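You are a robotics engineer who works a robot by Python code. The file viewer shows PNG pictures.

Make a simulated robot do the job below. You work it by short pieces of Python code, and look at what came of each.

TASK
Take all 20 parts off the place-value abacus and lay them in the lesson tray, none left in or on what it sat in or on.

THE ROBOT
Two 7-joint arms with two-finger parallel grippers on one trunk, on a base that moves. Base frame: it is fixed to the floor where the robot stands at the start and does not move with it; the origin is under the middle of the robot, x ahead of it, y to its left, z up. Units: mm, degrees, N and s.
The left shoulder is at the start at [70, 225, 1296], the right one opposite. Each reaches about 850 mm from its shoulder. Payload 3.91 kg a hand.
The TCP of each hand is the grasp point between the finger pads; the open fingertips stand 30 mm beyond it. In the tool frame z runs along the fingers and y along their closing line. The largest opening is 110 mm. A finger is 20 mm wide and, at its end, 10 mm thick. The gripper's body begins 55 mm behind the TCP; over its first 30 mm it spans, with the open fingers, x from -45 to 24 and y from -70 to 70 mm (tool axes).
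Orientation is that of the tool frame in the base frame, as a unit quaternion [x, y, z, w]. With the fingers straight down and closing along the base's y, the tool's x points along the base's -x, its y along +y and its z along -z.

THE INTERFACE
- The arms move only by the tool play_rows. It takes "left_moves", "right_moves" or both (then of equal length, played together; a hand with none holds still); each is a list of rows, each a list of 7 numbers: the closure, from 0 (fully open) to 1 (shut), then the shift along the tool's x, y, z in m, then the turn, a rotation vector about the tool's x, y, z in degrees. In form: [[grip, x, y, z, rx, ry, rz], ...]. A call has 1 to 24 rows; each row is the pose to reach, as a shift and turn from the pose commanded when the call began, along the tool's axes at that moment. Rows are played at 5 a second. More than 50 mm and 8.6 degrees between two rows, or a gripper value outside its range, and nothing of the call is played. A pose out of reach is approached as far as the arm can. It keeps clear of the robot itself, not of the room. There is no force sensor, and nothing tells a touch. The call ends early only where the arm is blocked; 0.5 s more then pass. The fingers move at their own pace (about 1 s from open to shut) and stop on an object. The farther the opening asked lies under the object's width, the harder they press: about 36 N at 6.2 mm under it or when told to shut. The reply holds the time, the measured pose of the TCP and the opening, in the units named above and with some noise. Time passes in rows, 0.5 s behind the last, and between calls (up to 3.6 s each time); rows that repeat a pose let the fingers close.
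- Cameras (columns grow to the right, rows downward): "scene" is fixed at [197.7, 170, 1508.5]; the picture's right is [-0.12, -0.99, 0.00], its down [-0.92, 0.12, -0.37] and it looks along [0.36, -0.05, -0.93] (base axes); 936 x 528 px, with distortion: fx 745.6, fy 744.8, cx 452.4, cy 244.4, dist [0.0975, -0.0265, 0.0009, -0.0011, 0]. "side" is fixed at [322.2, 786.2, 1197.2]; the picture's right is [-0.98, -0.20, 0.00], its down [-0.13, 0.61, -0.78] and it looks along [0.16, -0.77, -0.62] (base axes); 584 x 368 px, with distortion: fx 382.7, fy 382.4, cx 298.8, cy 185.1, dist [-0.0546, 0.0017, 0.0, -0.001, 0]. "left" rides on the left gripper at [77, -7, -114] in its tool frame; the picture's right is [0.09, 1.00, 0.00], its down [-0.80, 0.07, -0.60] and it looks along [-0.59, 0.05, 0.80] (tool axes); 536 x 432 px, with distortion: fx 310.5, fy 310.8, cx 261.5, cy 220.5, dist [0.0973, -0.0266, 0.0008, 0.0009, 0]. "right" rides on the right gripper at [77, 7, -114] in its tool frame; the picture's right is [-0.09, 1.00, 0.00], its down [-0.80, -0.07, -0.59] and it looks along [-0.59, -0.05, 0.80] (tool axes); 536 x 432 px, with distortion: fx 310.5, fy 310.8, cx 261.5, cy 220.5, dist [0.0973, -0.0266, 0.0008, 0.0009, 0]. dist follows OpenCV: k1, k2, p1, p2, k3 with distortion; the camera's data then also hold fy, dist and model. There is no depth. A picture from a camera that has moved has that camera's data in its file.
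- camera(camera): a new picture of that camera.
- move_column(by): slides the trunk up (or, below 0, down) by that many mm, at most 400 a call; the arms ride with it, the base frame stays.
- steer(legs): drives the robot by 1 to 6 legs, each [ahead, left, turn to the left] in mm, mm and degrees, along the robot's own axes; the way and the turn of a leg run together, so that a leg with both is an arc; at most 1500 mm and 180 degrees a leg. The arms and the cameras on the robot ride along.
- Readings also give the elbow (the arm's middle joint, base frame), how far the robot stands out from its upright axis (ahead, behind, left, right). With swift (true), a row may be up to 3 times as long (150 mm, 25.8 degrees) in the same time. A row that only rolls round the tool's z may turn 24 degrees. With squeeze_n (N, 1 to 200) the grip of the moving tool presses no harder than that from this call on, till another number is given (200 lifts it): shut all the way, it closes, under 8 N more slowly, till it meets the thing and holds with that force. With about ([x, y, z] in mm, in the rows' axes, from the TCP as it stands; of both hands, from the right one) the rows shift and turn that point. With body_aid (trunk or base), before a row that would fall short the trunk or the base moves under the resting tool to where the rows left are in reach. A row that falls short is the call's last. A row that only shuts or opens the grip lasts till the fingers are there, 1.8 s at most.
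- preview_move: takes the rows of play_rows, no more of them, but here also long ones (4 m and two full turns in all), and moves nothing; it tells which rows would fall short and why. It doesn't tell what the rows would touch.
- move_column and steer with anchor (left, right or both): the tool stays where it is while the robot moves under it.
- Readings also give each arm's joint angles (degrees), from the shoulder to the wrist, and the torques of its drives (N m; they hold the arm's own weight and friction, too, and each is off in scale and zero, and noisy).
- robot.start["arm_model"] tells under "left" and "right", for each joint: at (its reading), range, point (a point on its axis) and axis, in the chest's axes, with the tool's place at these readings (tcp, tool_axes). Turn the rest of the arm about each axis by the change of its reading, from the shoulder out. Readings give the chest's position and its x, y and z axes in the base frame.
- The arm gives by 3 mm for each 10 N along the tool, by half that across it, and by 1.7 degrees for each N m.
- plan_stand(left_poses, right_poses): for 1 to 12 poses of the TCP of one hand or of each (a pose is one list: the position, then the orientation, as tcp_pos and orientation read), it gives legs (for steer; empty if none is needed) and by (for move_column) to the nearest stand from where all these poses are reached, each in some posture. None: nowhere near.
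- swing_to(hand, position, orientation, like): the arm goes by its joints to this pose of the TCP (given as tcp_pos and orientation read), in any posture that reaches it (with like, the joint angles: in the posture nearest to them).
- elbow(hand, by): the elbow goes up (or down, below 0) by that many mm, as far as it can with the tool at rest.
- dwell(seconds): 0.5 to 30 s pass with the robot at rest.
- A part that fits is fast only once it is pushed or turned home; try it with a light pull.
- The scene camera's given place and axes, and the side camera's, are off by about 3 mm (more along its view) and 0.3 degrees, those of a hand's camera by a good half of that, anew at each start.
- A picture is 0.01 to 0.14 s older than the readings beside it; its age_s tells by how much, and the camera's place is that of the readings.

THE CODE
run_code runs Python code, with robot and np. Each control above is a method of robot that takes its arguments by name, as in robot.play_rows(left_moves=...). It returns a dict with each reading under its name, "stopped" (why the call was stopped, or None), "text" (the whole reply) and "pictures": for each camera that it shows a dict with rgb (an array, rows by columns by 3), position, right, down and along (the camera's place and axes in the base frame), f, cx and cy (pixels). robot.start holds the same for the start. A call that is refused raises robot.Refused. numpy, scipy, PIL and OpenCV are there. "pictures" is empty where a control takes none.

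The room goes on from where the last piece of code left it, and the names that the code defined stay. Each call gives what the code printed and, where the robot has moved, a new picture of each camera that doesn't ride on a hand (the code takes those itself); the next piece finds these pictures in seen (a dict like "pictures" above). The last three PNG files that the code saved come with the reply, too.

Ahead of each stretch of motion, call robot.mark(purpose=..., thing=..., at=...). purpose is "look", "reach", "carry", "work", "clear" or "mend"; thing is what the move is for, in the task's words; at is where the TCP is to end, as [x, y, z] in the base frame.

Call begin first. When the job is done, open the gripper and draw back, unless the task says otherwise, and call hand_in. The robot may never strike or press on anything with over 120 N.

Request:
begin()

```text
The code runs in /workdir/runs/start0.
time_s: 0.0
left_tcp_pos: [382.8, 212.5, 812.5]
left_orientation: [0.001, 1.0, -0.003, 0.0]
left_gripper_width: 110.4
left_joint angles: [-10.4, -2.0, 3.0, 102.7, -5.7, -93.1, 2.4]
left_joint torques: [5.31, -0.03, 0.59, 10.19, 0.08, -0.02, 0.08]
left_elbow: [34.3, 213.8, 998.9]
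right_tcp_pos: [421.3, -128.2, 813.9]
right_orientation: [-0.001, 1.0, -0.001, 0.001]
right_gripper_width: 110.1
right_joint angles: [41.1, 26.3, -61.9, 80.8, -84.3, -42.3, 131.5]
right_joint torques: [14.18, -1.76, 6.19, 4.73, -0.15, 0.01, 0.18]
right_elbow: [261.9, -343.3, 1092.8]
trunk travel left (down, up): [-791.0, 149.0]
robot x, y, heading: [-0.5, 2.8, -0.0]
stands out: [517.0, 268.0, 283.0, 438.0]
chest position: [-16.5, -18.1, 1298.5]
chest axes: [[0.9999, -0.0004, 0.0128], [0.0002, 0.9999, 0.0142], [-0.0128, -0.0142, 0.9998]]
at 0 s; pictures: scene, side
```

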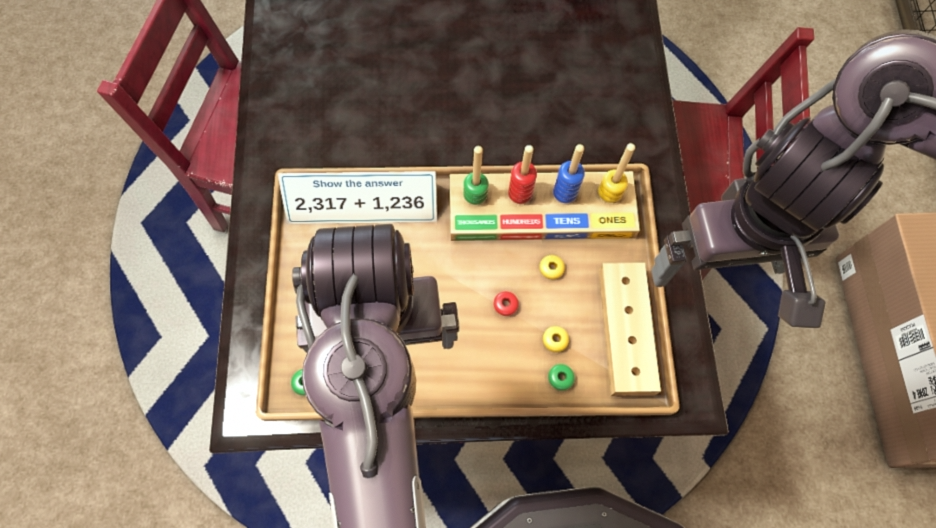

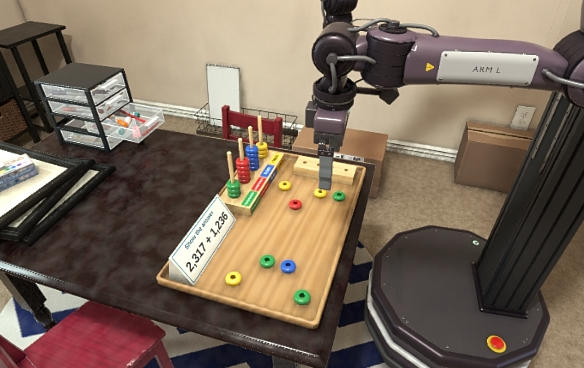

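```python
import cv2, numpy as np, json
from PIL import Image
print(robot.start.keys())
for k,v in robot.start.items():
    if k not in('pictures','text'): print(k, v)
P=robot.start['pictures']
for k,v in P.items():
    print(k,{a:b for a,b in v.items() if a!='rgb'})
def save(im,name,box=None,s=1):
    if box is not None:
        im=im[box[1]:box[3],box[0]:box[2]]
    if s!=1: im=cv2.resize(im,None,fx=s,fy=s,interpolation=cv2.INTER_CUBIC)
    Image.fromarray(im).save(name)
save(P['scene']['rgb'],'a.png',(430,120,700,420),4)
save(P['side']['rgb'],'b.png',(150,90,390,340),4)
l=robot.camera(camera='left'); r=robot.camera(camera='right')
print(l['text'])
save(np.hstack([l['pictures']['left']['rgb'],r['pictures']['right']['rgb']]),'c.png',None,1.6)
```

```text
dict_keys(['stopped', 'text', 'time_s', 'left_tcp_pos', 'left_orientation', 'left_gripper_width', 'left_joint angles', 'left_joint torques', 'left_elbow', 'right_tcp_pos', 'right_orientation', 'right_gripper_width', 'right_joint angles', 'right_joint torques', 'right_elbow', 'trunk travel left (down, up)', 'robot x, y, heading', 'stands out', 'chest position', 'chest axes', 'pictures', 'arm_model'])
stopped None
time_s 0.0
left_tcp_pos [382.8, 212.5, 812.5]
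left_orientation [0.001, 1.0, -0.003, 0.0]
left_gripper_width 110.4
left_joint angles [-10.4, -2.0, 3.0, 102.7, -5.7, -93.1, 2.4]
left_joint torques [5.31, -0.03, 0.59, 10.19, 0.08, -0.02, 0.08]
left_elbow [34.3, 213.8, 998.9]
right_tcp_pos [421.3, -128.2, 813.9]
right_orientation [-0.001, 1.0, -0.001, 0.001]
right_gripper_width 110.1
right_joint angles [41.1, 26.3, -61.9, 80.8, -84.3, -42.3, 131.5]
right_joint torques [14.18, -1.76, 6.19, 4.73, -0.15, 0.01, 0.18]
right_elbow [261.9, -343.3, 1092.8]
trunk travel left (down, up) [-791.0, 149.0]
robot x, y, heading [-0.5, 2.8, -0.0]
stands out [517.0, 268.0, 283.0, 438.0]
chest position [-16.5, -18.1, 1298.5]
chest axes [[0.9999, -0.0004, 0.0128], [0.0002, 0.9999, 0.0142], [-0.0128, -0.0142, 0.9998]]
arm_model {'left': {'at': [-10.38, -2.03, 2.96, 102.75, -5.75, -93.05, 2.38], 'range': [[-66.0, 170.0], [-23.0, 147.0], [-147.0, 147.0], [2.0, 144.0], [-84.0, 84.0], [-115.0, 115.0], [-172.0, 172.0]], 'point': [[86.5, 173.4, -5.3], [86.5, 243.4, -6.3], [69.1, 238.9, -94.5], [48.3, 229.5, -304.2], [333.3, 245.5, -316.7], [408.2, 242.4, -314.5], [406.8, 240.5, -369.4]], 'axis': [[0.0002, -0.9999, 0.0142], [0.9813, -0.0026, -0.1926], [0.1925, 0.0494, 0.9801], [0.0577, -0.9976, 0.0389], [-0.0284, 0.0373, 0.9989], [-0.0425, -0.9984, 0.0361], [0.0248, 0.0351, 0.9991]], 'slides': [False, False, False, False, False, False, False], 'tcp': [403.5, 235.8, -504.3], 'tool_axes': [[-0.9997, 0.0019, 0.0248], [0.001, 0.9994, -0.0351], [-0.0248, -0.0351, -0.9991]]}, 'right': {'at': [41.13, 26.26, -61.9, 80.8, -84.27, -42.31, 131.51], 'range': [[-66.0, 170.0], [-23.0, 147.0], [-147.0, 147.0], [2.0, 144.0], [-84.0, 84.0], [-115.0, 115.0], [-172.0, 172.0]], 'point': [[86.5, -136.6, -0.9], [86.5, -206.6, 0.1], [138.9, -247.3, -60.8], [273.1, -326.4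, -202.9], [481.2, -135.8, -248.0], [446.4, -99.8, -303.8], [445.1, -101.5, -358.7]], 'axis': [[0.0002, -0.9999, 0.0142], [-0.7616, -0.0093, -0.648], [0.5812, -0.452, -0.6766], [0.5368, -0.4119, 0.7363], [0.476, -0.5727, -0.6674], [0.7467, 0.6641, -0.0373], [-0.0232, -0.0301, -0.9993]], 'slides': [False, False, False, False, False, False, False], 'tcp': [441.9, -105.5, -493.6], 'tool_axes': [[-0.9997, -0.0023, 0.0233], [-0.003, 0.9995, -0.03], [-0.0232, -0.0301, -0.9993]]}}
scene {'position': array([ 197.7,  170. , 1508.5]), 'right': array([-0.1237, -0.9923,  0.    ]), 'down': array([-0.9229,  0.115 , -0.3674]), 'along': array([ 0.3646, -0.0454, -0.9301]), 'f': 745.6, 'cx': 452.4, 'cy': 244.4, 'fy': 744.8, 'dist': array([ 0.0975, -0.0265,  0.0009, -0.0011,  0.    ]), 'model': 'radial', 'age_s': 0.05}
right {'position': array([ 343.6, -122.1,  928.5]), 'right': array([ 0.0864,  0.9962, -0.0018]), 'down': array([ 0.7997, -0.0683,  0.5966]), 'along': array([ 0.5943, -0.0529, -0.8025]), 'f': 310.5, 'cx': 261.5, 'cy': 220.5, 'fy': 310.8, 'dist': array([ 0.0973, -0.0266,  0.0008,  0.0009,  0.    ]), 'model': 'radial', 'age_s': 0.024}
left {'position': array([305.6, 206.1, 927.7]), 'right': array([-0.0878,  0.9961, -0.008 ]), 'down': array([0.7996, 0.0753, 0.5957]), 'along': array([ 0.594 ,  0.0458, -0.8031]), 'f': 310.5, 'cx': 261.5, 'cy': 220.5, 'fy': 310.8, 'dist': array([ 0.0973, -0.0266,  0.0008,  0.0009,  0.    ]), 'model': 'radial', 'age_s': 0.026}
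side {'position': array([ 322.2,  786.2, 1197.2]), 'right': array([-0.979 , -0.2041,  0.    ]), 'down': array([-0.1265,  0.607 , -0.7846]), 'along': array([ 0.1601, -0.7681, -0.62  ]), 'f': 382.7, 'cx': 298.8, 'cy': 185.1, 'fy': 382.4, 'dist': array([-0.0546,  0.0017,  0.    , -0.001 ,  0.    ]), 'model': 'radial', 'age_s': 0.036}
taken
at 0 s; pictures: a.png, b.png, c.png
```

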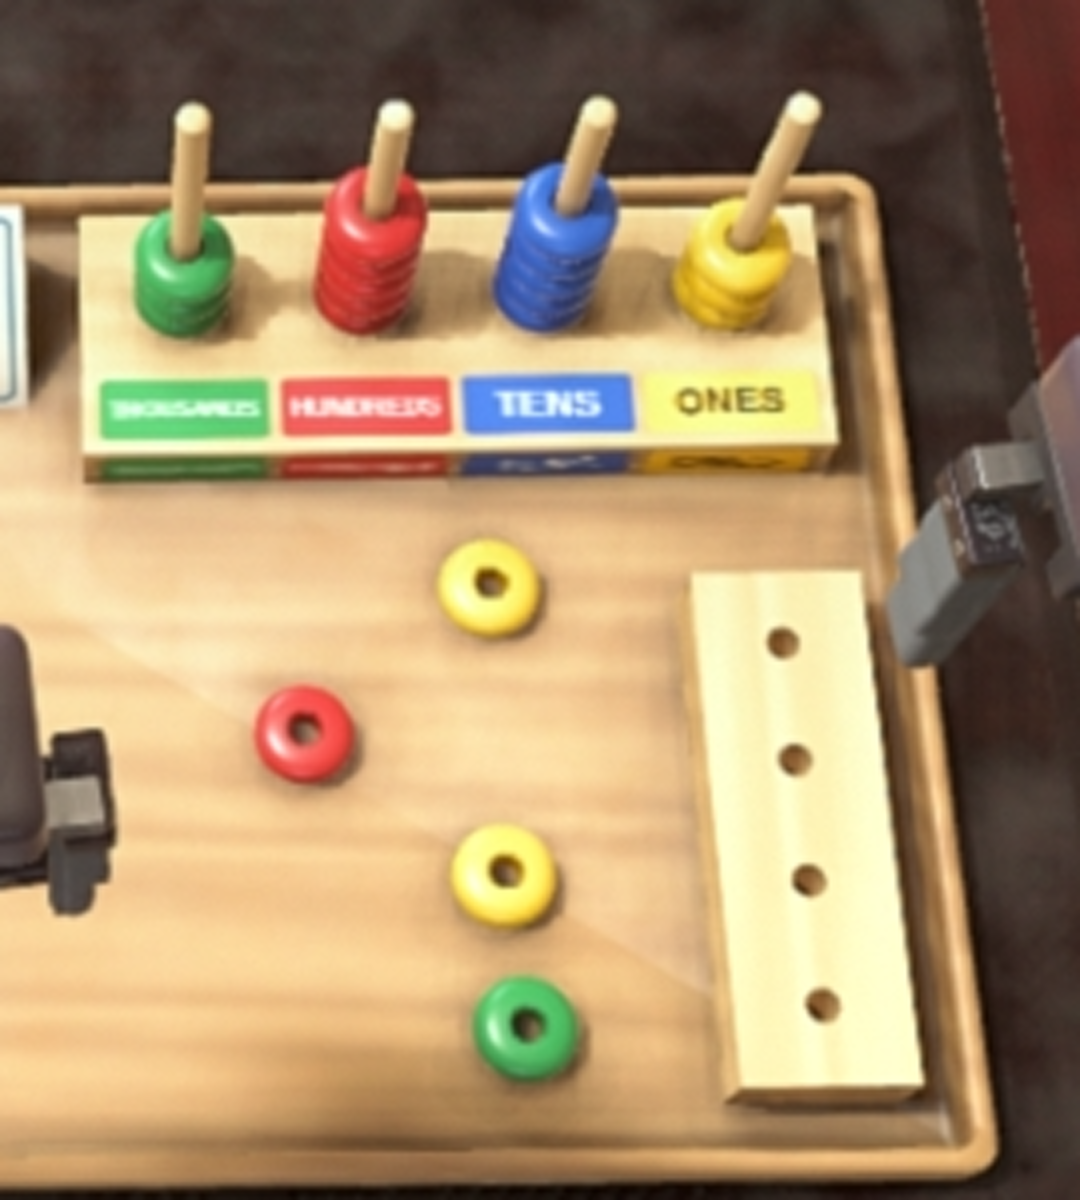

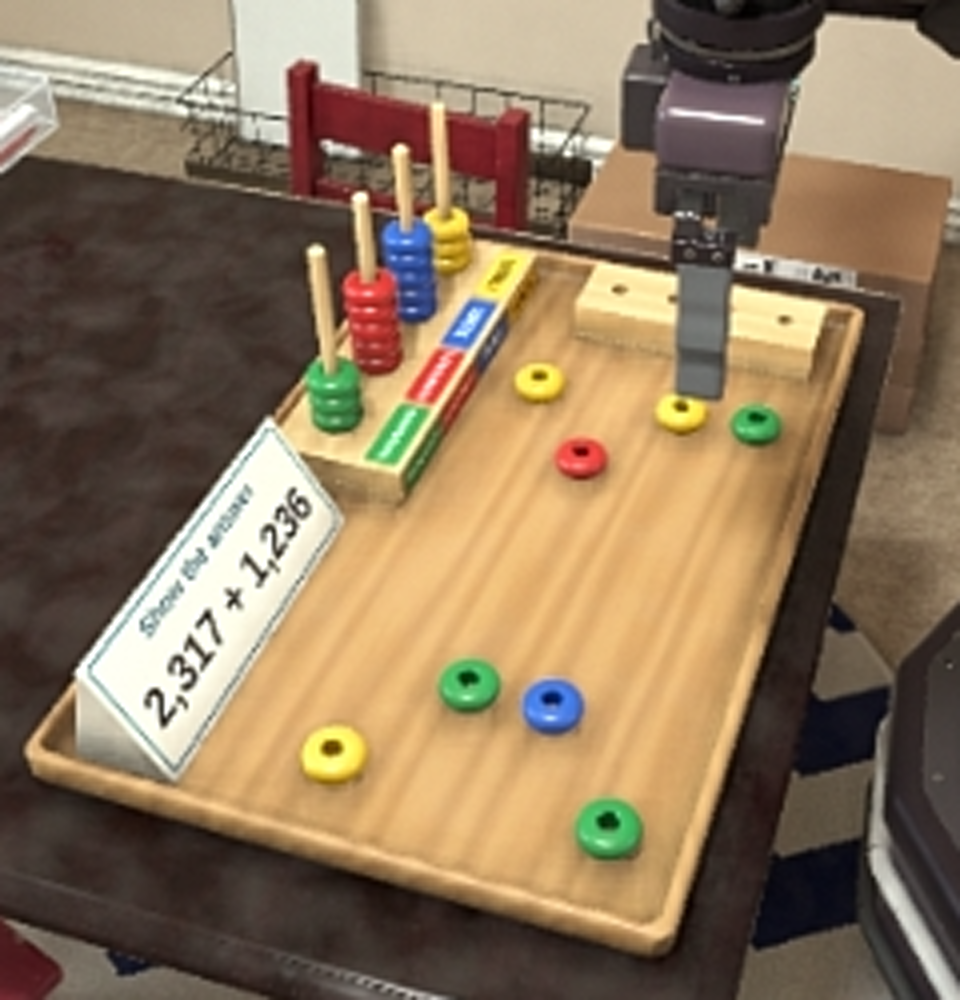

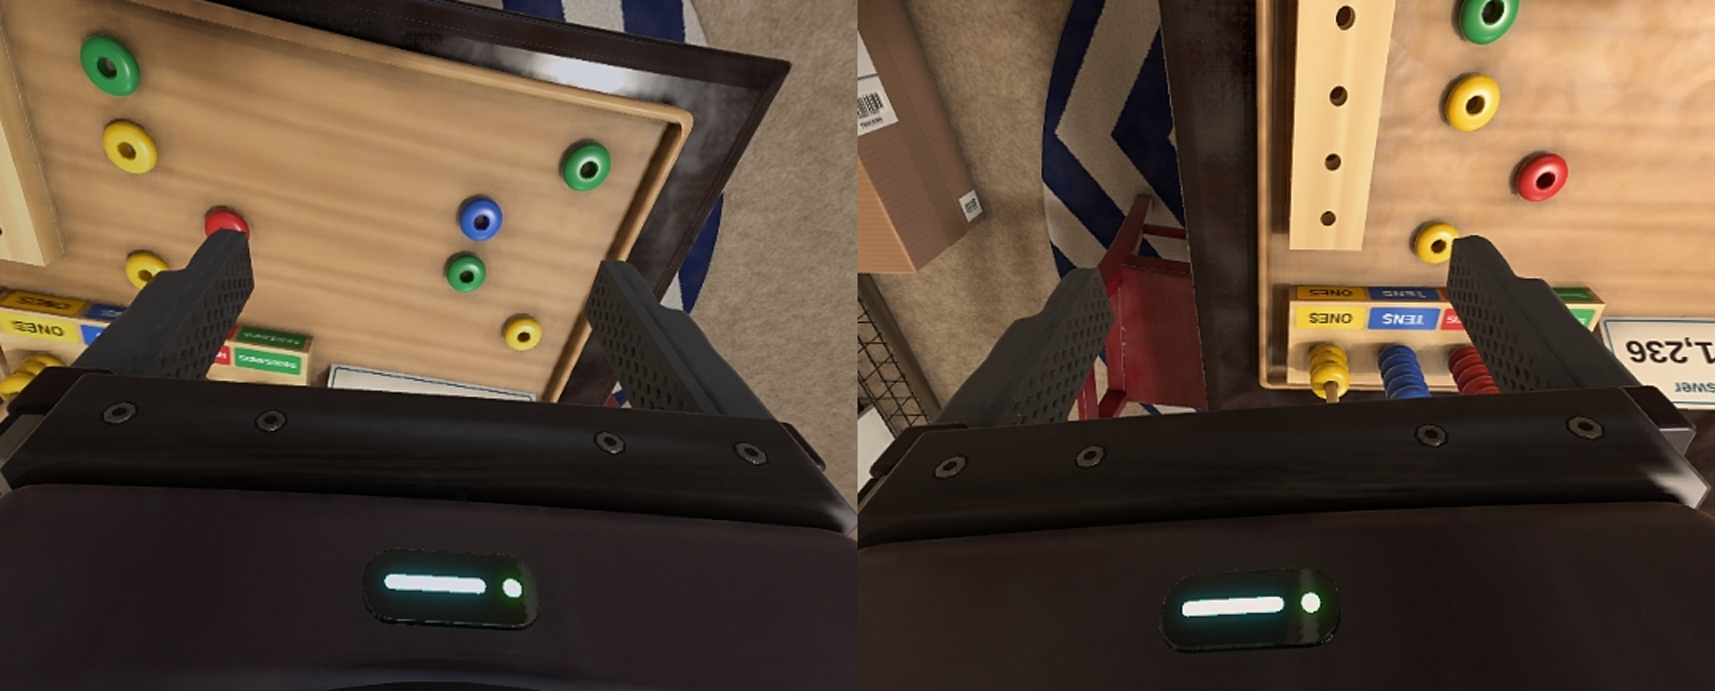

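```python
def Kof(c): return np.array([[c['f'],0,c['cx']],[0,c.get('fy',c['f']),c['cy']],[0,0,1.]])
def Rof(c):
    R=np.array([c['right'],c['down'],c['along']],float)
    u,s,vt=np.linalg.svd(R); return u@vt
def ray(c,u,v):
    p=cv2.undistortPoints(np.array([[[u,v]]],float),Kof(c),np.array(c['dist'],float))[0,0]
    d=Rof(c).T@np.array([p[0],p[1],1.]); return np.array(c['position'],float),d/np.linalg.norm(d)
def proj(c,X):
    X=np.atleast_2d(np.array(X,float)); R=Rof(c)
    Y=(X-np.array(c['position']))@R.T
    p,_=cv2.projectPoints(Y,np.zeros(3),np.zeros(3),Kof(c),np.array(c['dist'],float)); return p[:,0]
def tri(obs):
    A=np.zeros((3,3));b=np.zeros(3);rs=[]
    for c,u,v in obs:
        o,d=ray(c,u,v);M=np.eye(3)-np.outer(d,d);A+=M;b+=M@o;rs.append((o,M))
    X=np.linalg.solve(A,b); return X,[round(float(np.linalg.norm(M@(X-o))),1) for o,M in rs]
def onz(c,u,v,z):
    o,d=ray(c,u,v); return o+d*(z-o[2])/d[2]
np.set_printoptions(precision=1,suppress=True)
S=P['scene'];D=P['side'];L0=l['pictures']['left'];R0=r['pictures']['right']
sa=lambda x,y:(S,430+(x+.5)/4-.5,120+(y+.5)/4-.5)
sb=lambda x,y:(D,150+(x+.5)/4-.5,90+(y+.5)/4-.5)
sl=lambda x,y:(L0,(x+.5)/1.6-.5,(y+.5)/1.6-.5)
sr=lambda x,y:(R0,(x+.5)/1.6-.5-536,(y+.5)/1.6-.5)
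for n,o in dict(
 rodG=[sa(192,117),sb(317,251)],rodR=[sa(396,115),sb(360,199)],rodB=[sa(599,111),sb(401,150)],rodY=[sa(804,106),sb(438,106)],
 y1=[sa(490,584),sb(540,378),sr(1437,243)],red=[sa(304,731),sb(581,453),sr(1543,178)],y2=[sa(505,873),sb(681,409),sr(1473,103),sl(128,149)],g1=[sa(526,1025),sb(756,420),sl(108,66)],
 g2=[sb(469,680),sl(466,273)],b1=[sb(553,701),sl(481,219)],y3=[sb(333,749),sl(522,333)],g3=[sb(608,823),sl(587,167)],
 h1=[sa(783,642),sb(620,289),sr(1328,218)],h4=[sa(822,1005),sb(785,320),sr(1346,16)],
 baseFL=[sa(83,452),sb(404,474)],baseFR=[sa(838,441),sb(537,256),sr(1290,301)],
 ).items():
    print(n,*tri(o))
save(S['rgb'],'a.png',(440,135,660,250),7)
save(D['rgb'],'b.png',(205,105,300,225),9)
save(R0['rgb'],'c.png',(230,130,500,270),5)
```

```text
rodG [635.7  84.4 701.4] [0.5, 0.5]
rodR [629.9  22.1 700. ] [1.0, 1.0]
rodB [622.9 -39.4 701.1] [1.0, 1.0]
rodY [ 616.3 -101.3  701.4] [0.9, 0.9]
y1 [525.8  -8.6 551.4] [0.9, 2.0, 1.4]
red [482.1  61.6 551. ] [1.4, 1.9, 1.3]
y2 [426.4   4.2 549.5] [0.8, 2.7, 1.0, 2.2]
g1 [375.7   8.1 553. ] [1.0, 2.2, 2.1]
g2 [500.6 259.4 550.9] [3.1, 3.1]
b1 [452.6 264.2 551.5] [2.7, 2.7]
y3 [557.6 319.2 550. ] [3.6, 3.6]
g3 [408.2 334.1 551. ] [2.5, 2.5]
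h1 [487.8 -96.6 571.2] [1.2, 1.6, 0.5]
h4 [368.5 -83.8 570.7] [1.6, 1.4, 0.5]
baseFL [581.3 124.9 572.3] [0.8, 0.8]
baseFR [ 557.1 -130.   568.7] [1.2, 1.2, 0.3]
at 0 s; pictures: a.png, b.png, c.png
```

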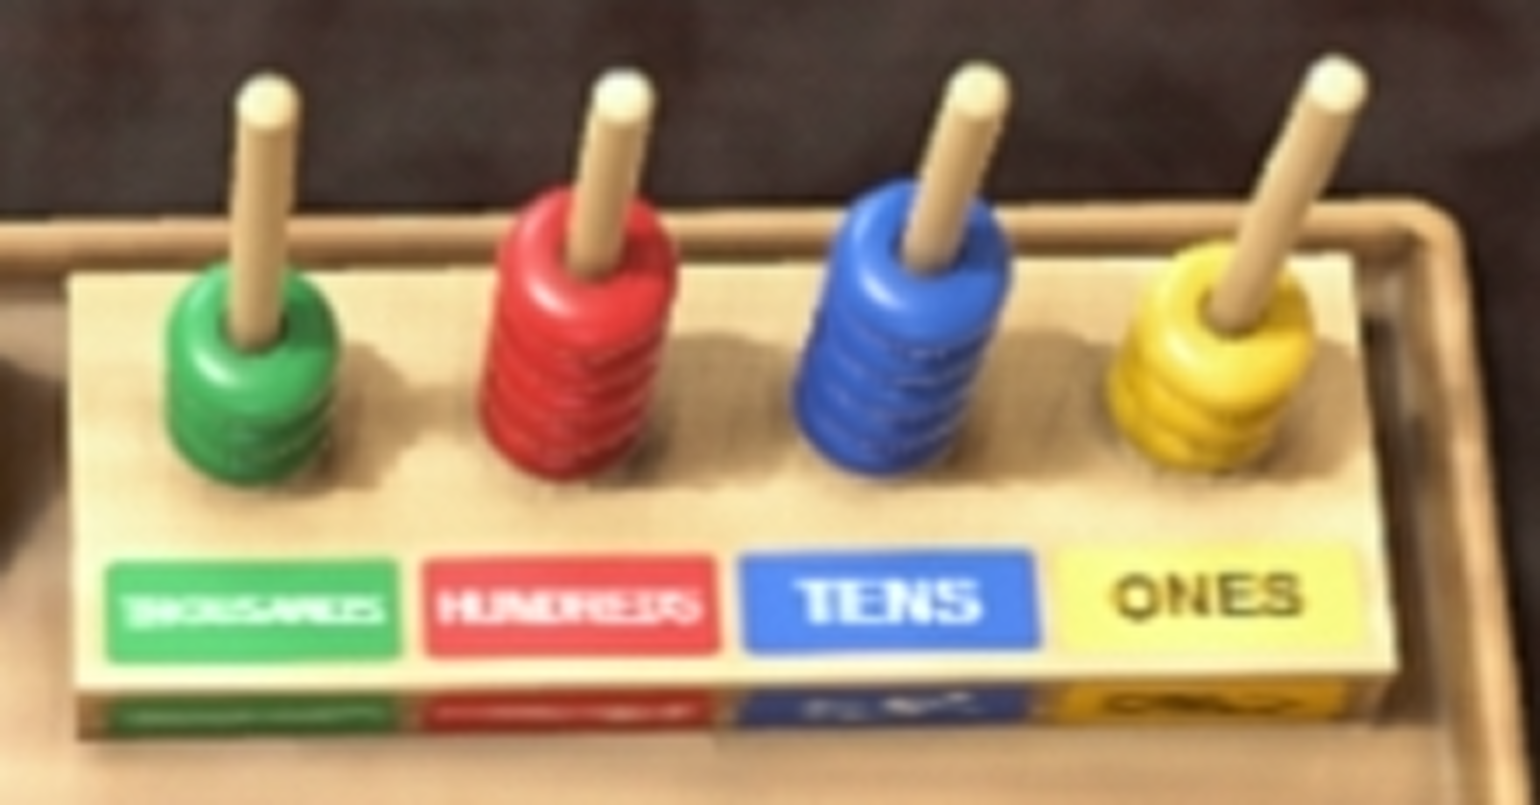

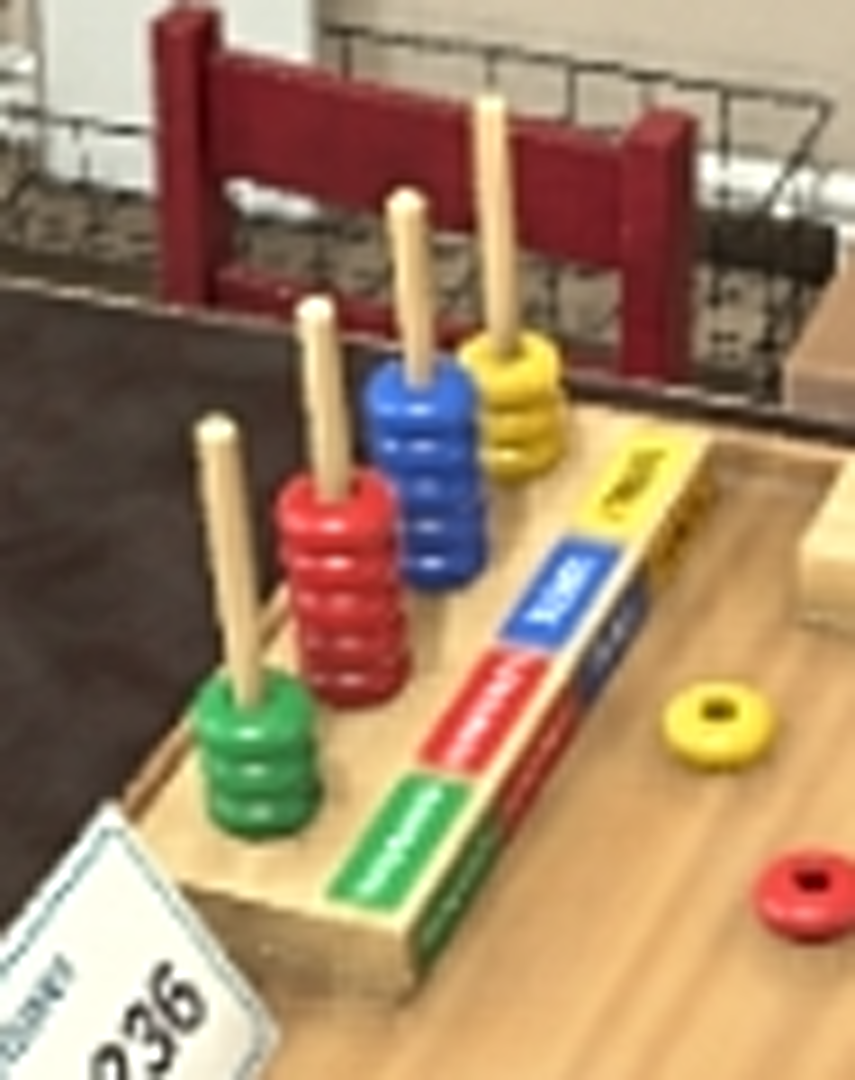

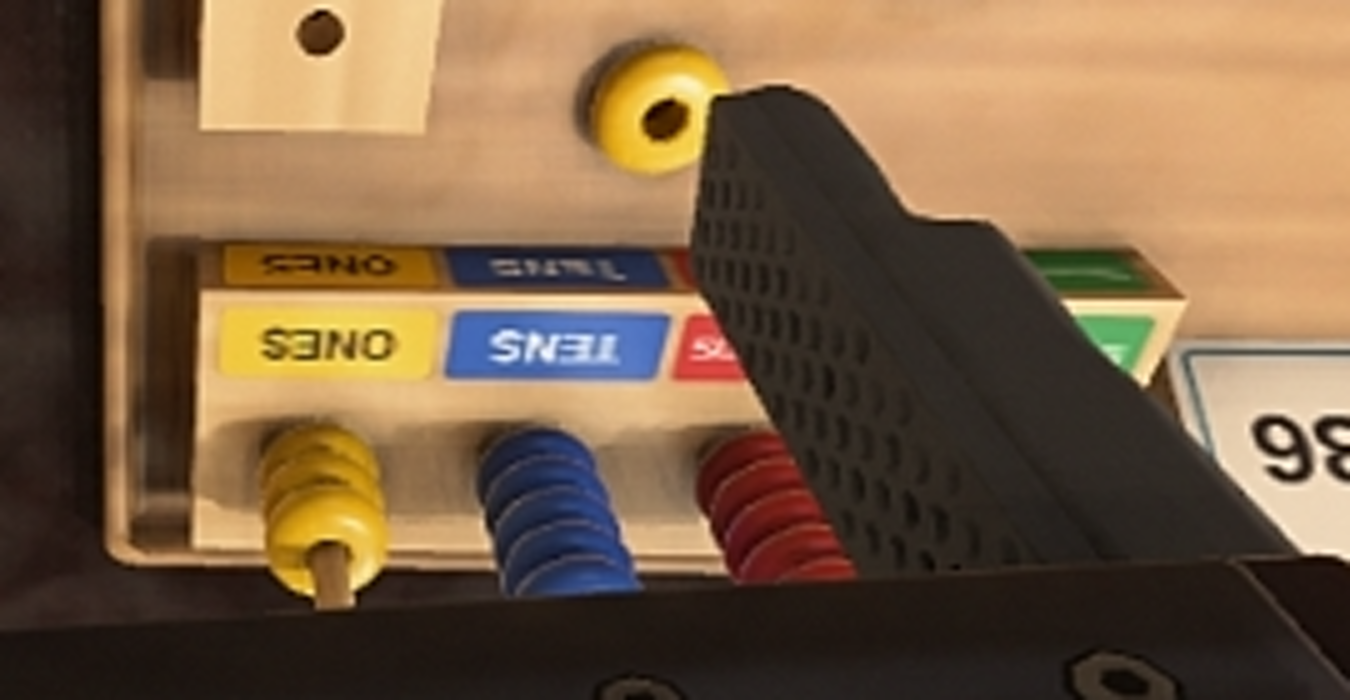

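```python
def rect(c,z,x0=300,x1=720,y0=-200,y1=440,s=2):
    xs=np.arange(x1,x0,-1/s); ys=np.arange(y1,y0,-1/s)
    X,Y=np.meshgrid(xs,ys,indexing='ij')
    p=proj(c,np.c_[X.ravel(),Y.ravel(),np.full(X.size,z)]).reshape(X.shape+(2,)).astype(np.float32)
    im=cv2.remap(c['rgb'],p[...,0],p[...,1],cv2.INTER_CUBIC)
    for x in range((x0//50+1)*50,x1,50):
        cv2.line(im,(0,int((x1-x)*s)),(im.shape[1],int((x1-x)*s)),(255,255,255),1); cv2.putText(im,str(x),(2,int((x1-x)*s)-3),0,.5,(0,255,255),1)
    for y in range((y0//50+1)*50,y1,50):
        cv2.line(im,(int((y1-y)*s),0),(int((y1-y)*s),im.shape[0]),(255,255,255),1); cv2.putText(im,str(y),(int((y1-y)*s)+2,14),0,.5,(0,255,255),1)
    return im
save(rect(S,545),'a.png'); save(rect(D,545),'b.png')
# gripper profile in side view, plane y = 212+...
def rect_y(c,y,x0,x1,z0,z1,s=3):
    xs=np.arange(x1,x0,-1/s); zs=np.arange(z1,z0,-1/s)
    Z,X=np.meshgrid(zs,xs,indexing='ij')
    p=proj(c,np.c_[X.ravel(),np.full(X.size,y),Z.ravel()]).reshape(X.shape+(2,)).astype(np.float32)
    return cv2.remap(c['rgb'],p[...,0],p[...,1],cv2.INTER_CUBIC)
g1=cv2.resize(D['rgb'][0:200,280:400],None,fx=5,fy=5,interpolation=cv2.INTER_CUBIC)
g2=cv2.resize(S['rgb'][140:340,640:880],None,fx=5,fy=5,interpolation=cv2.INTER_CUBIC)
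save(np.hstack([g1,g2]),'c.png')
```

```text
at 0 s; pictures: a.png, b.png, c.png
```

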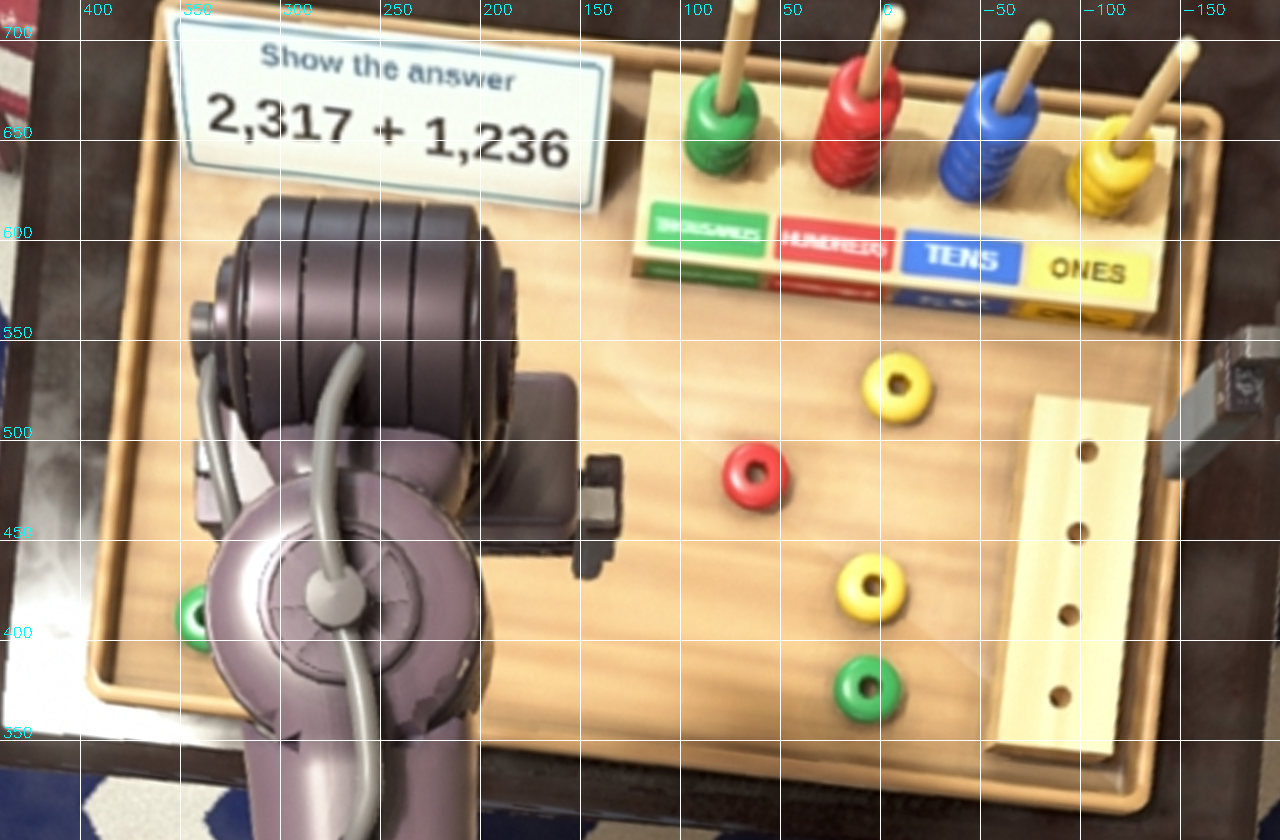

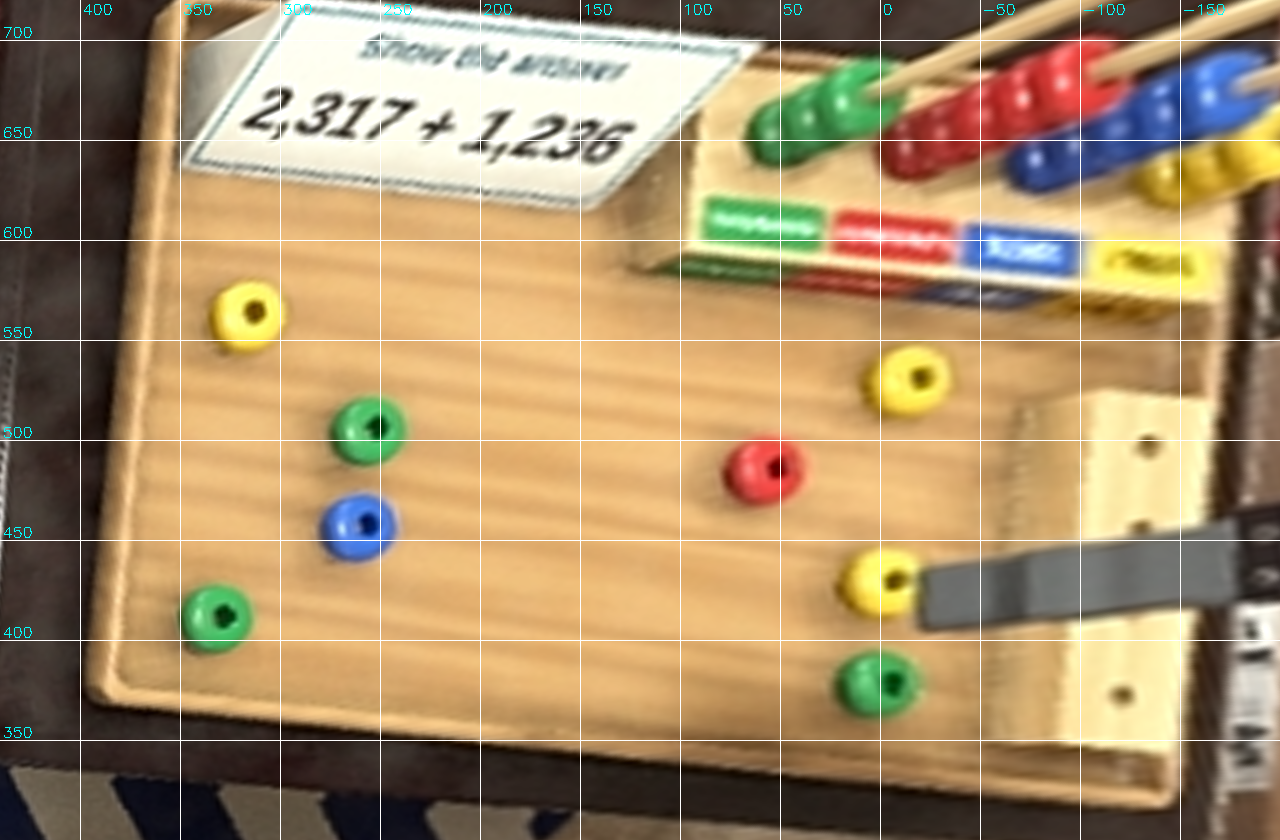

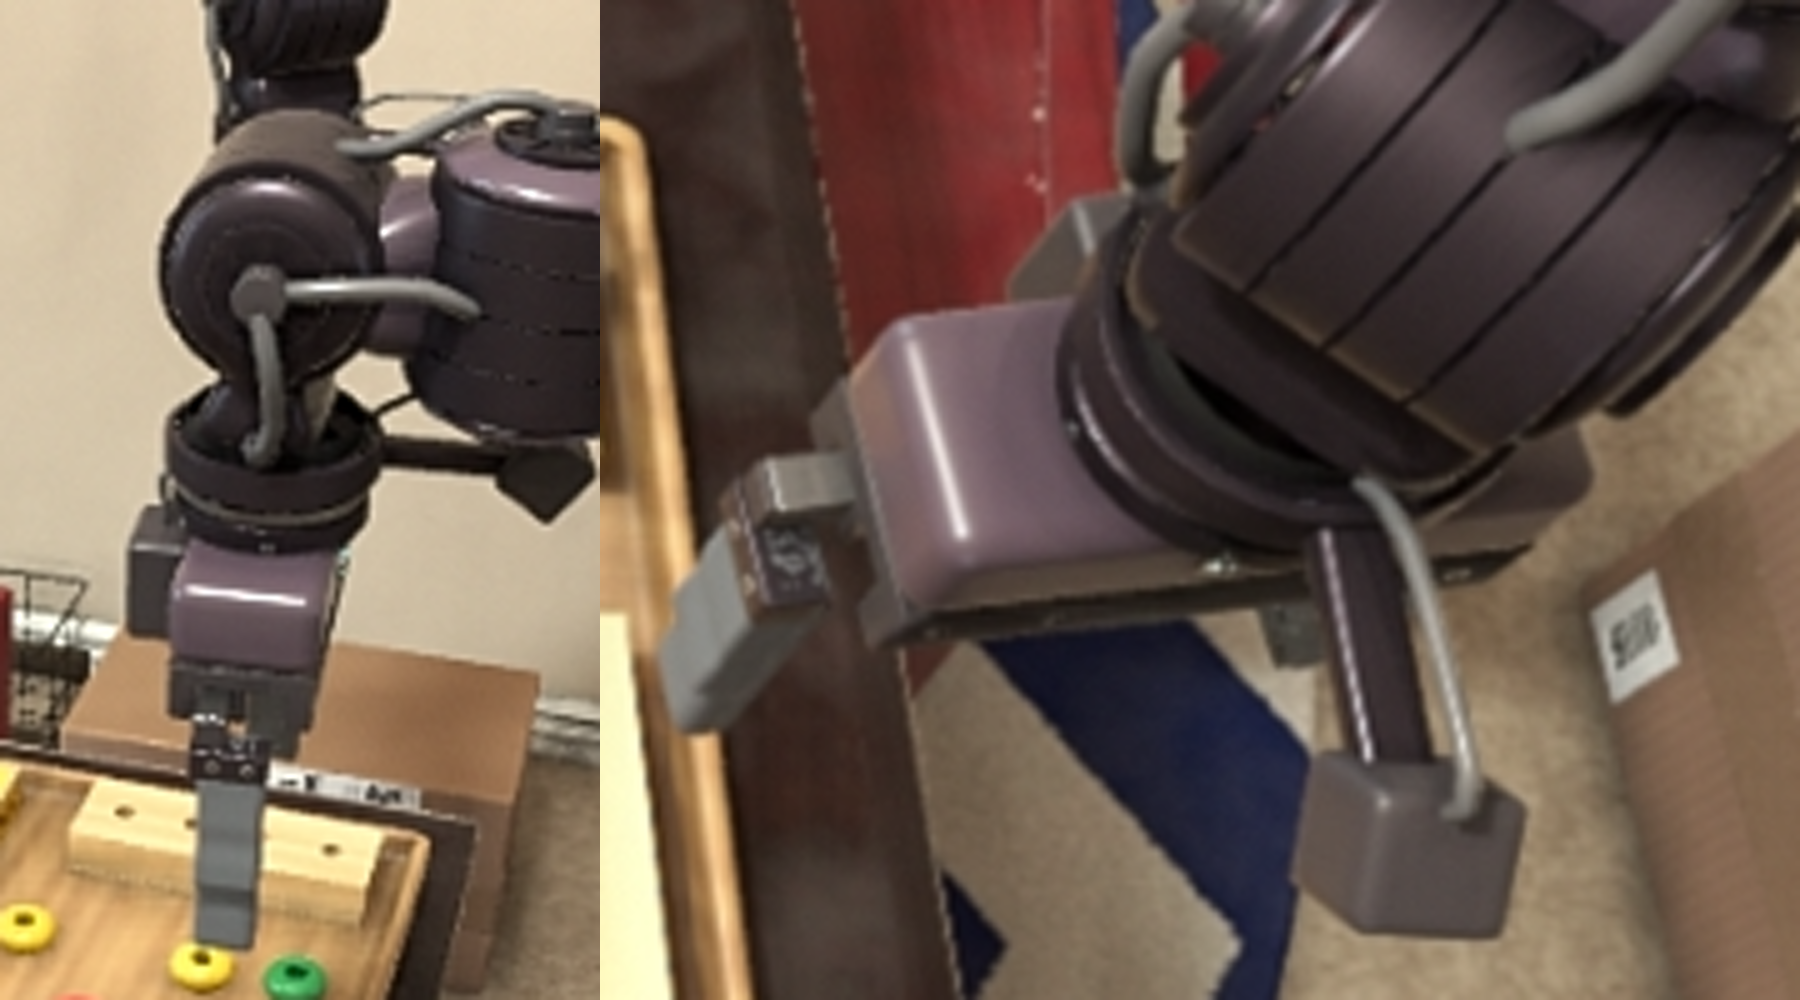

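```python
from scipy.spatial.transform import Rotation as Rot, Slerp
PSI=-5.96
def Rt(th,psi=PSI):
    t=np.radians(th)
    M=np.array([[-np.cos(t),0,-np.sin(t)],[0,1,0],[np.sin(t),0,-np.cos(t)]]).T
    return Rot.from_euler('z',psi,degrees=True).as_matrix()@M
Rz=Rot.from_euler('z',PSI,degrees=True).as_matrix()
W=lambda a,b,z: Rz@np.array([a,b,z],float)
T=lambda X: Rz.T@np.array(X,float)
def ony(c,u,v,y):
    o,d=ray(c,u,v); return o+d*(y-o[1])/d[1]
pl=np.array(robot.start['left_tcp_pos']);Rl=Rot.from_quat(robot.start['left_orientation']).as_matrix()
for n,(x,y),yy in [('tipL',(192,944),65),('tipR',(252,948),65),('bodyL',(169,714),62),('bodyR',(312,730),62),('box',(126,635),20),('box',(126,635),10),('box',(126,635),30),('boxtop',(128,540),20),('camlow',(546,524),6),('camfar',(594,460),6),('wristL',(160,265),45)]:
    X=ony(D,280+(x+.5)/5-.5,(y+.5)/5-.5,pl[1]+yy); print(n,Rl.T@(X-pl))
print('chair',tri([(S,805,33),sb(303,68)]))
print('card top R',tri([(S,436,171.5),sb(272,418)]),'card top L',tri([(S,279,173),sb(77,657)]))
print('card bottom R',tri([(S,437,221),sb(343,522)]),'card bottom L',tri([(S,286,223),sb(178,780)]))
def pose(a,b,z,th,g=(5,0,26.5)):
    R=Rt(th); p=W(a,b,z)-R@np.array(g,float); return list(p)+list(Rot.from_matrix(R).as_quat())
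ps=[pose(623,-37,577,30),pose(623,-37,720,30),pose(623,150,577,30),pose(572,387,547,30),pose(372,108,547,30),pose(372,315,547,30),pose(623,-37,688,75),pose(623,150,730,75),pose(480,200,545,-15),pose(480,280,545,-15)]
print(robot.plan_stand(left_poses=ps)['text'])
```

```text
tipL [-11.6  65.2  27.3]
tipR [ 9.2 65.1 25.7]
bodyL [-22.3  61.7 -62.2]
bodyR [ 23.3  61.6 -62.2]
box [-44.5  19.7 -64.6]
box [-46.4   9.7 -58.8]
box [-42.6  29.7 -70.4]
boxtop [-44.2  19.5 -99.8]
camlow [  87.5    5.2 -112.4]
camfar [  98.9    5.  -135.3]
wristL [ -31.    43.9 -199.4]
chair (array([ 870.6, -467.9,  523. ]), [2.1, 2.1])
card top R (array([656.8, 135. , 611.8]), [0.2, 0.2]) card top L (array([677. , 341.8, 620.7]), [1.8, 1.8])
card bottom R (array([617.5, 139.8, 537.6]), [1.0, 1.0]) card bottom L (array([635.7, 349.7, 545.2]), [0.3, 0.3])
legs: [[0.0, 0.0, -15.0]]
by: -300.0
at 0 s; pictures: scene, side
```

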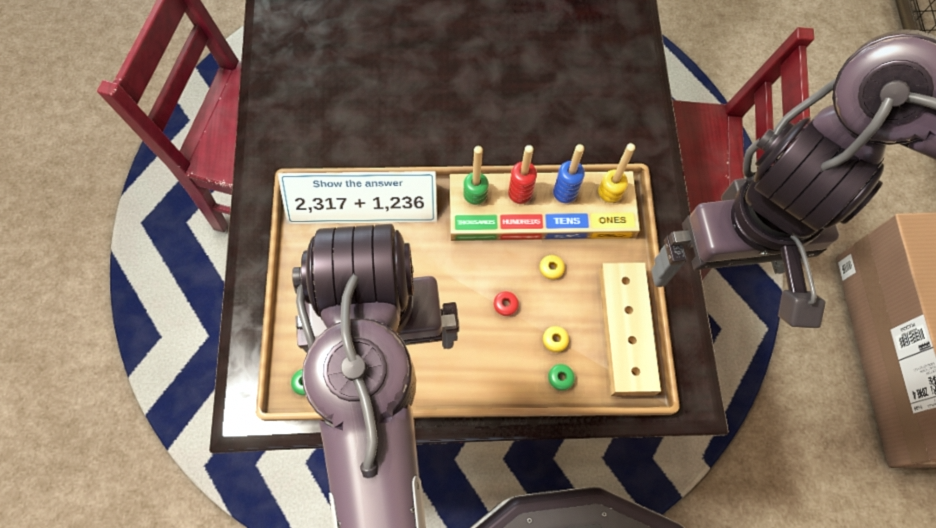

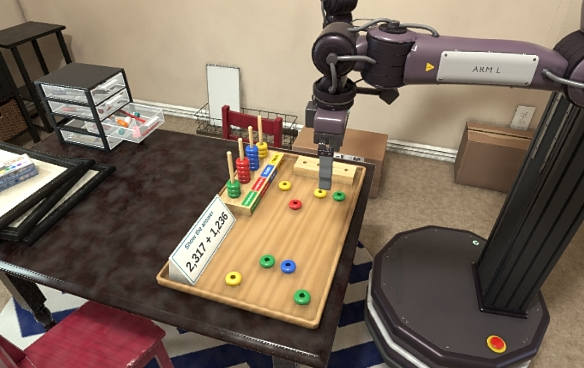

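```python
from scipy.optimize import least_squares
AM=robot.start['arm_model']
def fk(h,q,cp,ca):
    m=AM[h]; R=np.eye(3); t=np.zeros(3); pts=[]
    for i in range(7):
        p=np.array(m['point'][i]);ax=np.array(m['axis'][i]);ax=ax/np.linalg.norm(ax)
        pts.append(R@p+t)
        Ri=Rot.from_rotvec(ax*np.radians(q[i]-m['at'][i])).as_matrix()
        t=R@(p-Ri@p)+t; R=R@Ri
    C=np.array(ca).T
    return C@(R@np.array(m['tcp'])+t)+cp, C@R@np.array(m['tool_axes']).T, [C@p+cp for p in pts]
cp0=np.array(robot.start['chest position']);ca0=robot.start['chest axes']
print(fk('left',AM['left']['at'],cp0,ca0)[:2])
def ik(h,p,R,cp,q0):
    rg=np.array(AM[h]['range']);mid=rg.mean(1);half=(rg[:,1]-rg[:,0])/2
    def f(q):
        a,b,_=fk(h,q,cp,ca0)
        return np.r_[a-p,Rot.from_matrix(R.T@b).as_rotvec()*300,0.5*((q-mid)/half)**3]
    s=least_squares(f,np.clip(q0,rg[:,0]+1,rg[:,1]-1),bounds=(rg[:,0],rg[:,1]))
    return s.x,np.linalg.norm(s.fun[:6]),fk(h,s.x,cp,ca0)[2][3]
G=(6,0,26)
ps=[pose(623,-37,577,40,G),pose(623,-37,720,40,G),pose(623,150,577,40,G),pose(572,387,547,40,G),pose(372,108,547,40,G),pose(372,315,547,40,G),pose(473,47,547,40,G),pose(623,-37,688,75,G),pose(623,150,730,75,G),pose(480,200,545,-15,G),pose(480,280,545,-15,G)]
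for dz in(-250,-300,-350):
    print(dz)
    for p in ps:
        q,e,el=ik('left',np.array(p[:3]),Rot.from_quat(p[3:]).as_matrix(),cp0+[0,0,dz],np.array([10,10,0,90,0,-50,0.]))
        print('  ',np.array(p[:3]),q,round(e,1),el)
for sub in ([0,1,2,3,4,5,6],[7,8],[9,10]):
    print(robot.plan_stand(left_poses=[ps[i] for i in sub])['text'])
```

```text
(array([393.5, 224.7, 802.8]), array([[-1.,  0., -0.],
       [ 0.,  1., -0.],
       [ 0., -0., -1.]]))
-250
   [ 603.7 -100.2  600.8] [ 45.1  -1.3 -73.   57.2 -10.4 -55.9  77.3] 0.0 [286.4 199.2 839.6]
   [ 603.7 -100.2  743.8] [ 48.2   0.4 -56.7  74.8 -33.9 -73.2  85. ] 0.0 [301.2 210.4 855. ]
   [623.2  85.8 600.8] [ 33.7  23.2 -55.   77.  -15.5 -50.   65.8] 0.0 [236.3 328.3 818.3]
   [597.  326.8 570.8] [ 16.5  42.8 -30.4  77.7 -25.4 -27.9  56.9] 0.0 [151.3 421.8 834.2]
   [369.2  70.  570.8] [ -3.5  31.1 -64.2 110.6  44.4 -52.3  21.2] 0.0 [ 62.8 364.6 780.4]
   [390.6 275.9 570.8] [  2.4  71.7 -60.8 115.   10.7 -35.4  69.7] 0.0 [ 84.6 504.7 936.5]
   [463.3  -1.1 570.8] [ 15.7  19.2 -68.1  93.4  29.  -59.9  37.4] 0.0 [155.5 306.5 770.1]
   [592.4 -99.  700.5] [ 36.7   0.9 -83.7  69.1  53.4 -41.6  34.3] 0.0 [251.2 210.2 807.2]
   [611.8  86.9 742.5] [ 19.8  27.  -53.5  98.5  33.1 -34.8  27.8] 0.0 [174.5 347.1 792.5]
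   [510.6 147.8 568.6] [  24.    -3.2  -14.3   64.3   20.9 -104.1  -12.9] 0.0 [209.3 203.4 781.2]
   [518.9 227.3 568.6] [  24.4    1.8   -7.3   64.1   19.  -103.9  -19.7] 0.0 [211.9 232.2 781.7]
-300
   [ 603.7 -100.2  600.8] [ 46.9   1.1 -69.   65.5 -18.2 -62.2  80.9] 0.0 [294.3 212.4 796.8]
   [ 603.7 -100.2  743.8] [ 46.4  -3.  -47.9  78.5 -35.  -80.6  78.1] 0.0 [295.6 194.4 800.3]
   [623.2  85.8 600.8] [ 35.   24.8 -50.6  83.8 -24.9 -55.5  71.1] 0.0 [240.5 337.1 775.7]
   [597.  326.8 570.8] [ 18.   48.  -29.5  85.5 -32.1 -31.   64.9] 0.0 [151.  441.5 804.1]
   [369.2  70.  570.8] [ -8.1  27.5 -59.1 118.8  52.8 -55.9   5. ] 0.0 [ 41.9 348.6 724. ]
   [390.6 275.9 570.8] [-36.9  23.5   7.8 123.4 -22.5 -42.2  32.6] 0.0 [-78.4 347.6 765.7]
   [463.3  -1.1 570.8] [ 17.2  20.6 -67.6 101.4  32.2 -67.2  33. ] 0.0 [162.6 313.6 724.6]
   [592.4 -99.  700.5] [ 41.5   3.4 -85.   77.3  55.  -49.5  31.4] 0.0 [270.7 223.  772.8]
   [611.8  86.9 742.5] [ 22.6  28.8 -52.3 105.   31.7 -42.1  27.1] 0.0 [185.3 356.  751.7]
   [510.6 147.8 568.6] [  23.9   -1.6  -15.2   72.9   17.9 -112.3   -9.5] 0.0 [209.2 211.4 730.6]
   [518.9 227.3 568.6] [  24.     3.    -6.9   72.8   13.8 -112.   -15. ] 0.0 [210.  238.4 730.9]
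-350
   [ 603.7 -100.2  600.8] [ 48.3   1.6 -63.4  71.2 -27.4 -67.8  84.8] 0.0 [300.4 215.8 753.7]
   [ 603.7 -100.2  743.8] [ 44.   -7.  -43.3  83.  -15.9 -88.1  55. ] 0.0 [286.2 174.8 743.9]
   [623.2  85.8 600.8] [ 34.9  23.4 -42.7  88.9 -35.3 -61.4  74.2] 0.0 [242.7 332.1 724.9]
   [597.  326.8 570.8] [ 25.   55.6 -35.5  91.8 -38.1 -30.8  77.2] 0.0 [160.6 466.3 791.3]
   [369.2  70.  570.8] [  38.7   44.5 -100.6  127.7   42.7  -76.6   50.5] 0.0 [209.7 421.3 766.5]
   [390.6 275.9 570.8] [-35.3  19.3  15.6 130.8 -37.2 -48.3  40. ] 0.0 [-76.6 329.5 705.9]
   [463.3  -1.1 570.8] [ 21.8  22.6 -68.7 108.4  32.  -75.4  33.9] 0.0 [182.3 323.1 685.5]
   [592.4 -99.  700.5] [ 55.4   7.1 -94.6  84.7  52.  -63.7  42.3] 0.0 [316.2 242.7 774.9]
   [611.8  86.9 742.5] [ 26.   29.9 -50.4 110.2  29.  -49.4  27.4] 0.0 [198.9 361.3 711.6]
   [510.6 147.8 568.6] [  23.7   -4.6   -8.1   78.3   -0.  -115.     3.4] 21.1 [208.4 198.6 681.1]
   [518.9 227.3 568.6] [  24.4    0.9   -1.4   77.9   -0.  -115.    -5.2] 20.4 [212.4 229.3 681.9]
legs: [[0.0, -75.0, 0.0]]
by: -300.0
legs: [[0.0, 0.0, -15.0]]
by: -200.0
legs: []
by: -400.0
at 0 s; pictures: scene, side
```

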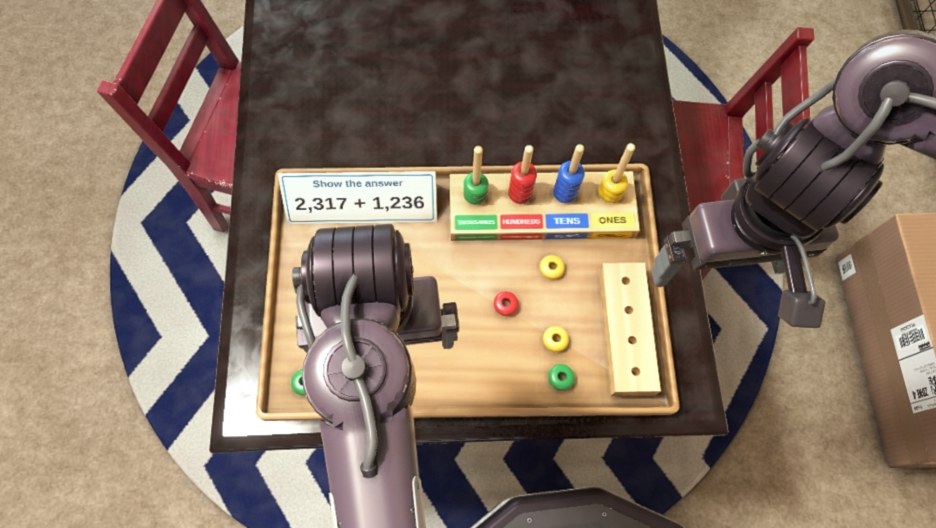

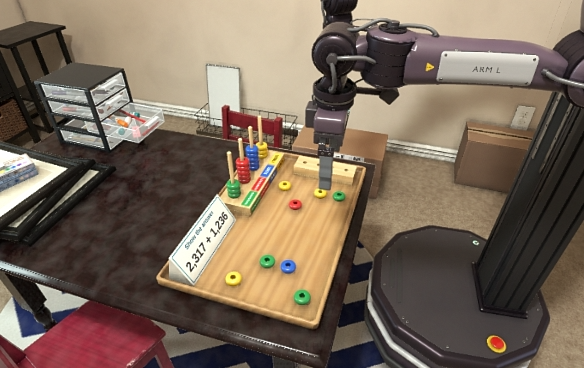

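```python
def pose(a,b,z,th,g=G,psi=PSI):
    R=Rt(th,psi); p=W(a,b,z)-R@np.array(g,float); return [float(v) for v in list(p)+list(Rot.from_matrix(R).as_quat())]
for n,p in [('Ylow',pose(623,-37,577,40)),('Yhigh',pose(623,-37,720,40)),('Ylow-20',pose(623,-37,577,40,G,-20)),('Yhigh-20',pose(623,-37,720,40,G,-20)),('Ylow-30',pose(623,-37,577,40,G,-30)),
  ('Blow',pose(623,25,577,40)),('Bhigh',pose(623,25,720,40)),('Yrod',pose(623,-37,688,75)),('Yrod-25',pose(623,-37,688,75,G,-25)),('near',pose(372,108,547,40)),('nearL',pose(372,315,547,40)),('s47',pose(473,47,547,40)),('far',pose(572,387,547,40)),('lay',pose(480,200,545,-15)),('lay0',pose(480,200,545,-5))]:
    print(n,robot.plan_stand(left_poses=[p])['text'].replace('\n',' '))
```

```text
Ylow legs: [] by: -500.0
Yhigh legs: [[75.0, -75.0, 0.0]] by: -100.0
Ylow-20 legs: [] by: -400.0
Yhigh-20 legs: [] by: -300.0
Ylow-30 legs: [] by: -400.0
Blow legs: [] by: -400.0
Bhigh legs: [] by: -200.0
Yrod legs: [[0.0, 0.0, -15.0]] by: -200.0
Yrod-25 legs: [] by: -300.0
near legs: [] by: -100.0
nearL legs: [] by: -100.0
s47 legs: [] by: -200.0
far legs: [] by: -300.0
lay legs: [] by: -400.0
lay0 legs: [[75.0, 0.0, 0.0]] by: -200.0
at 0 s; pictures: scene, side
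```

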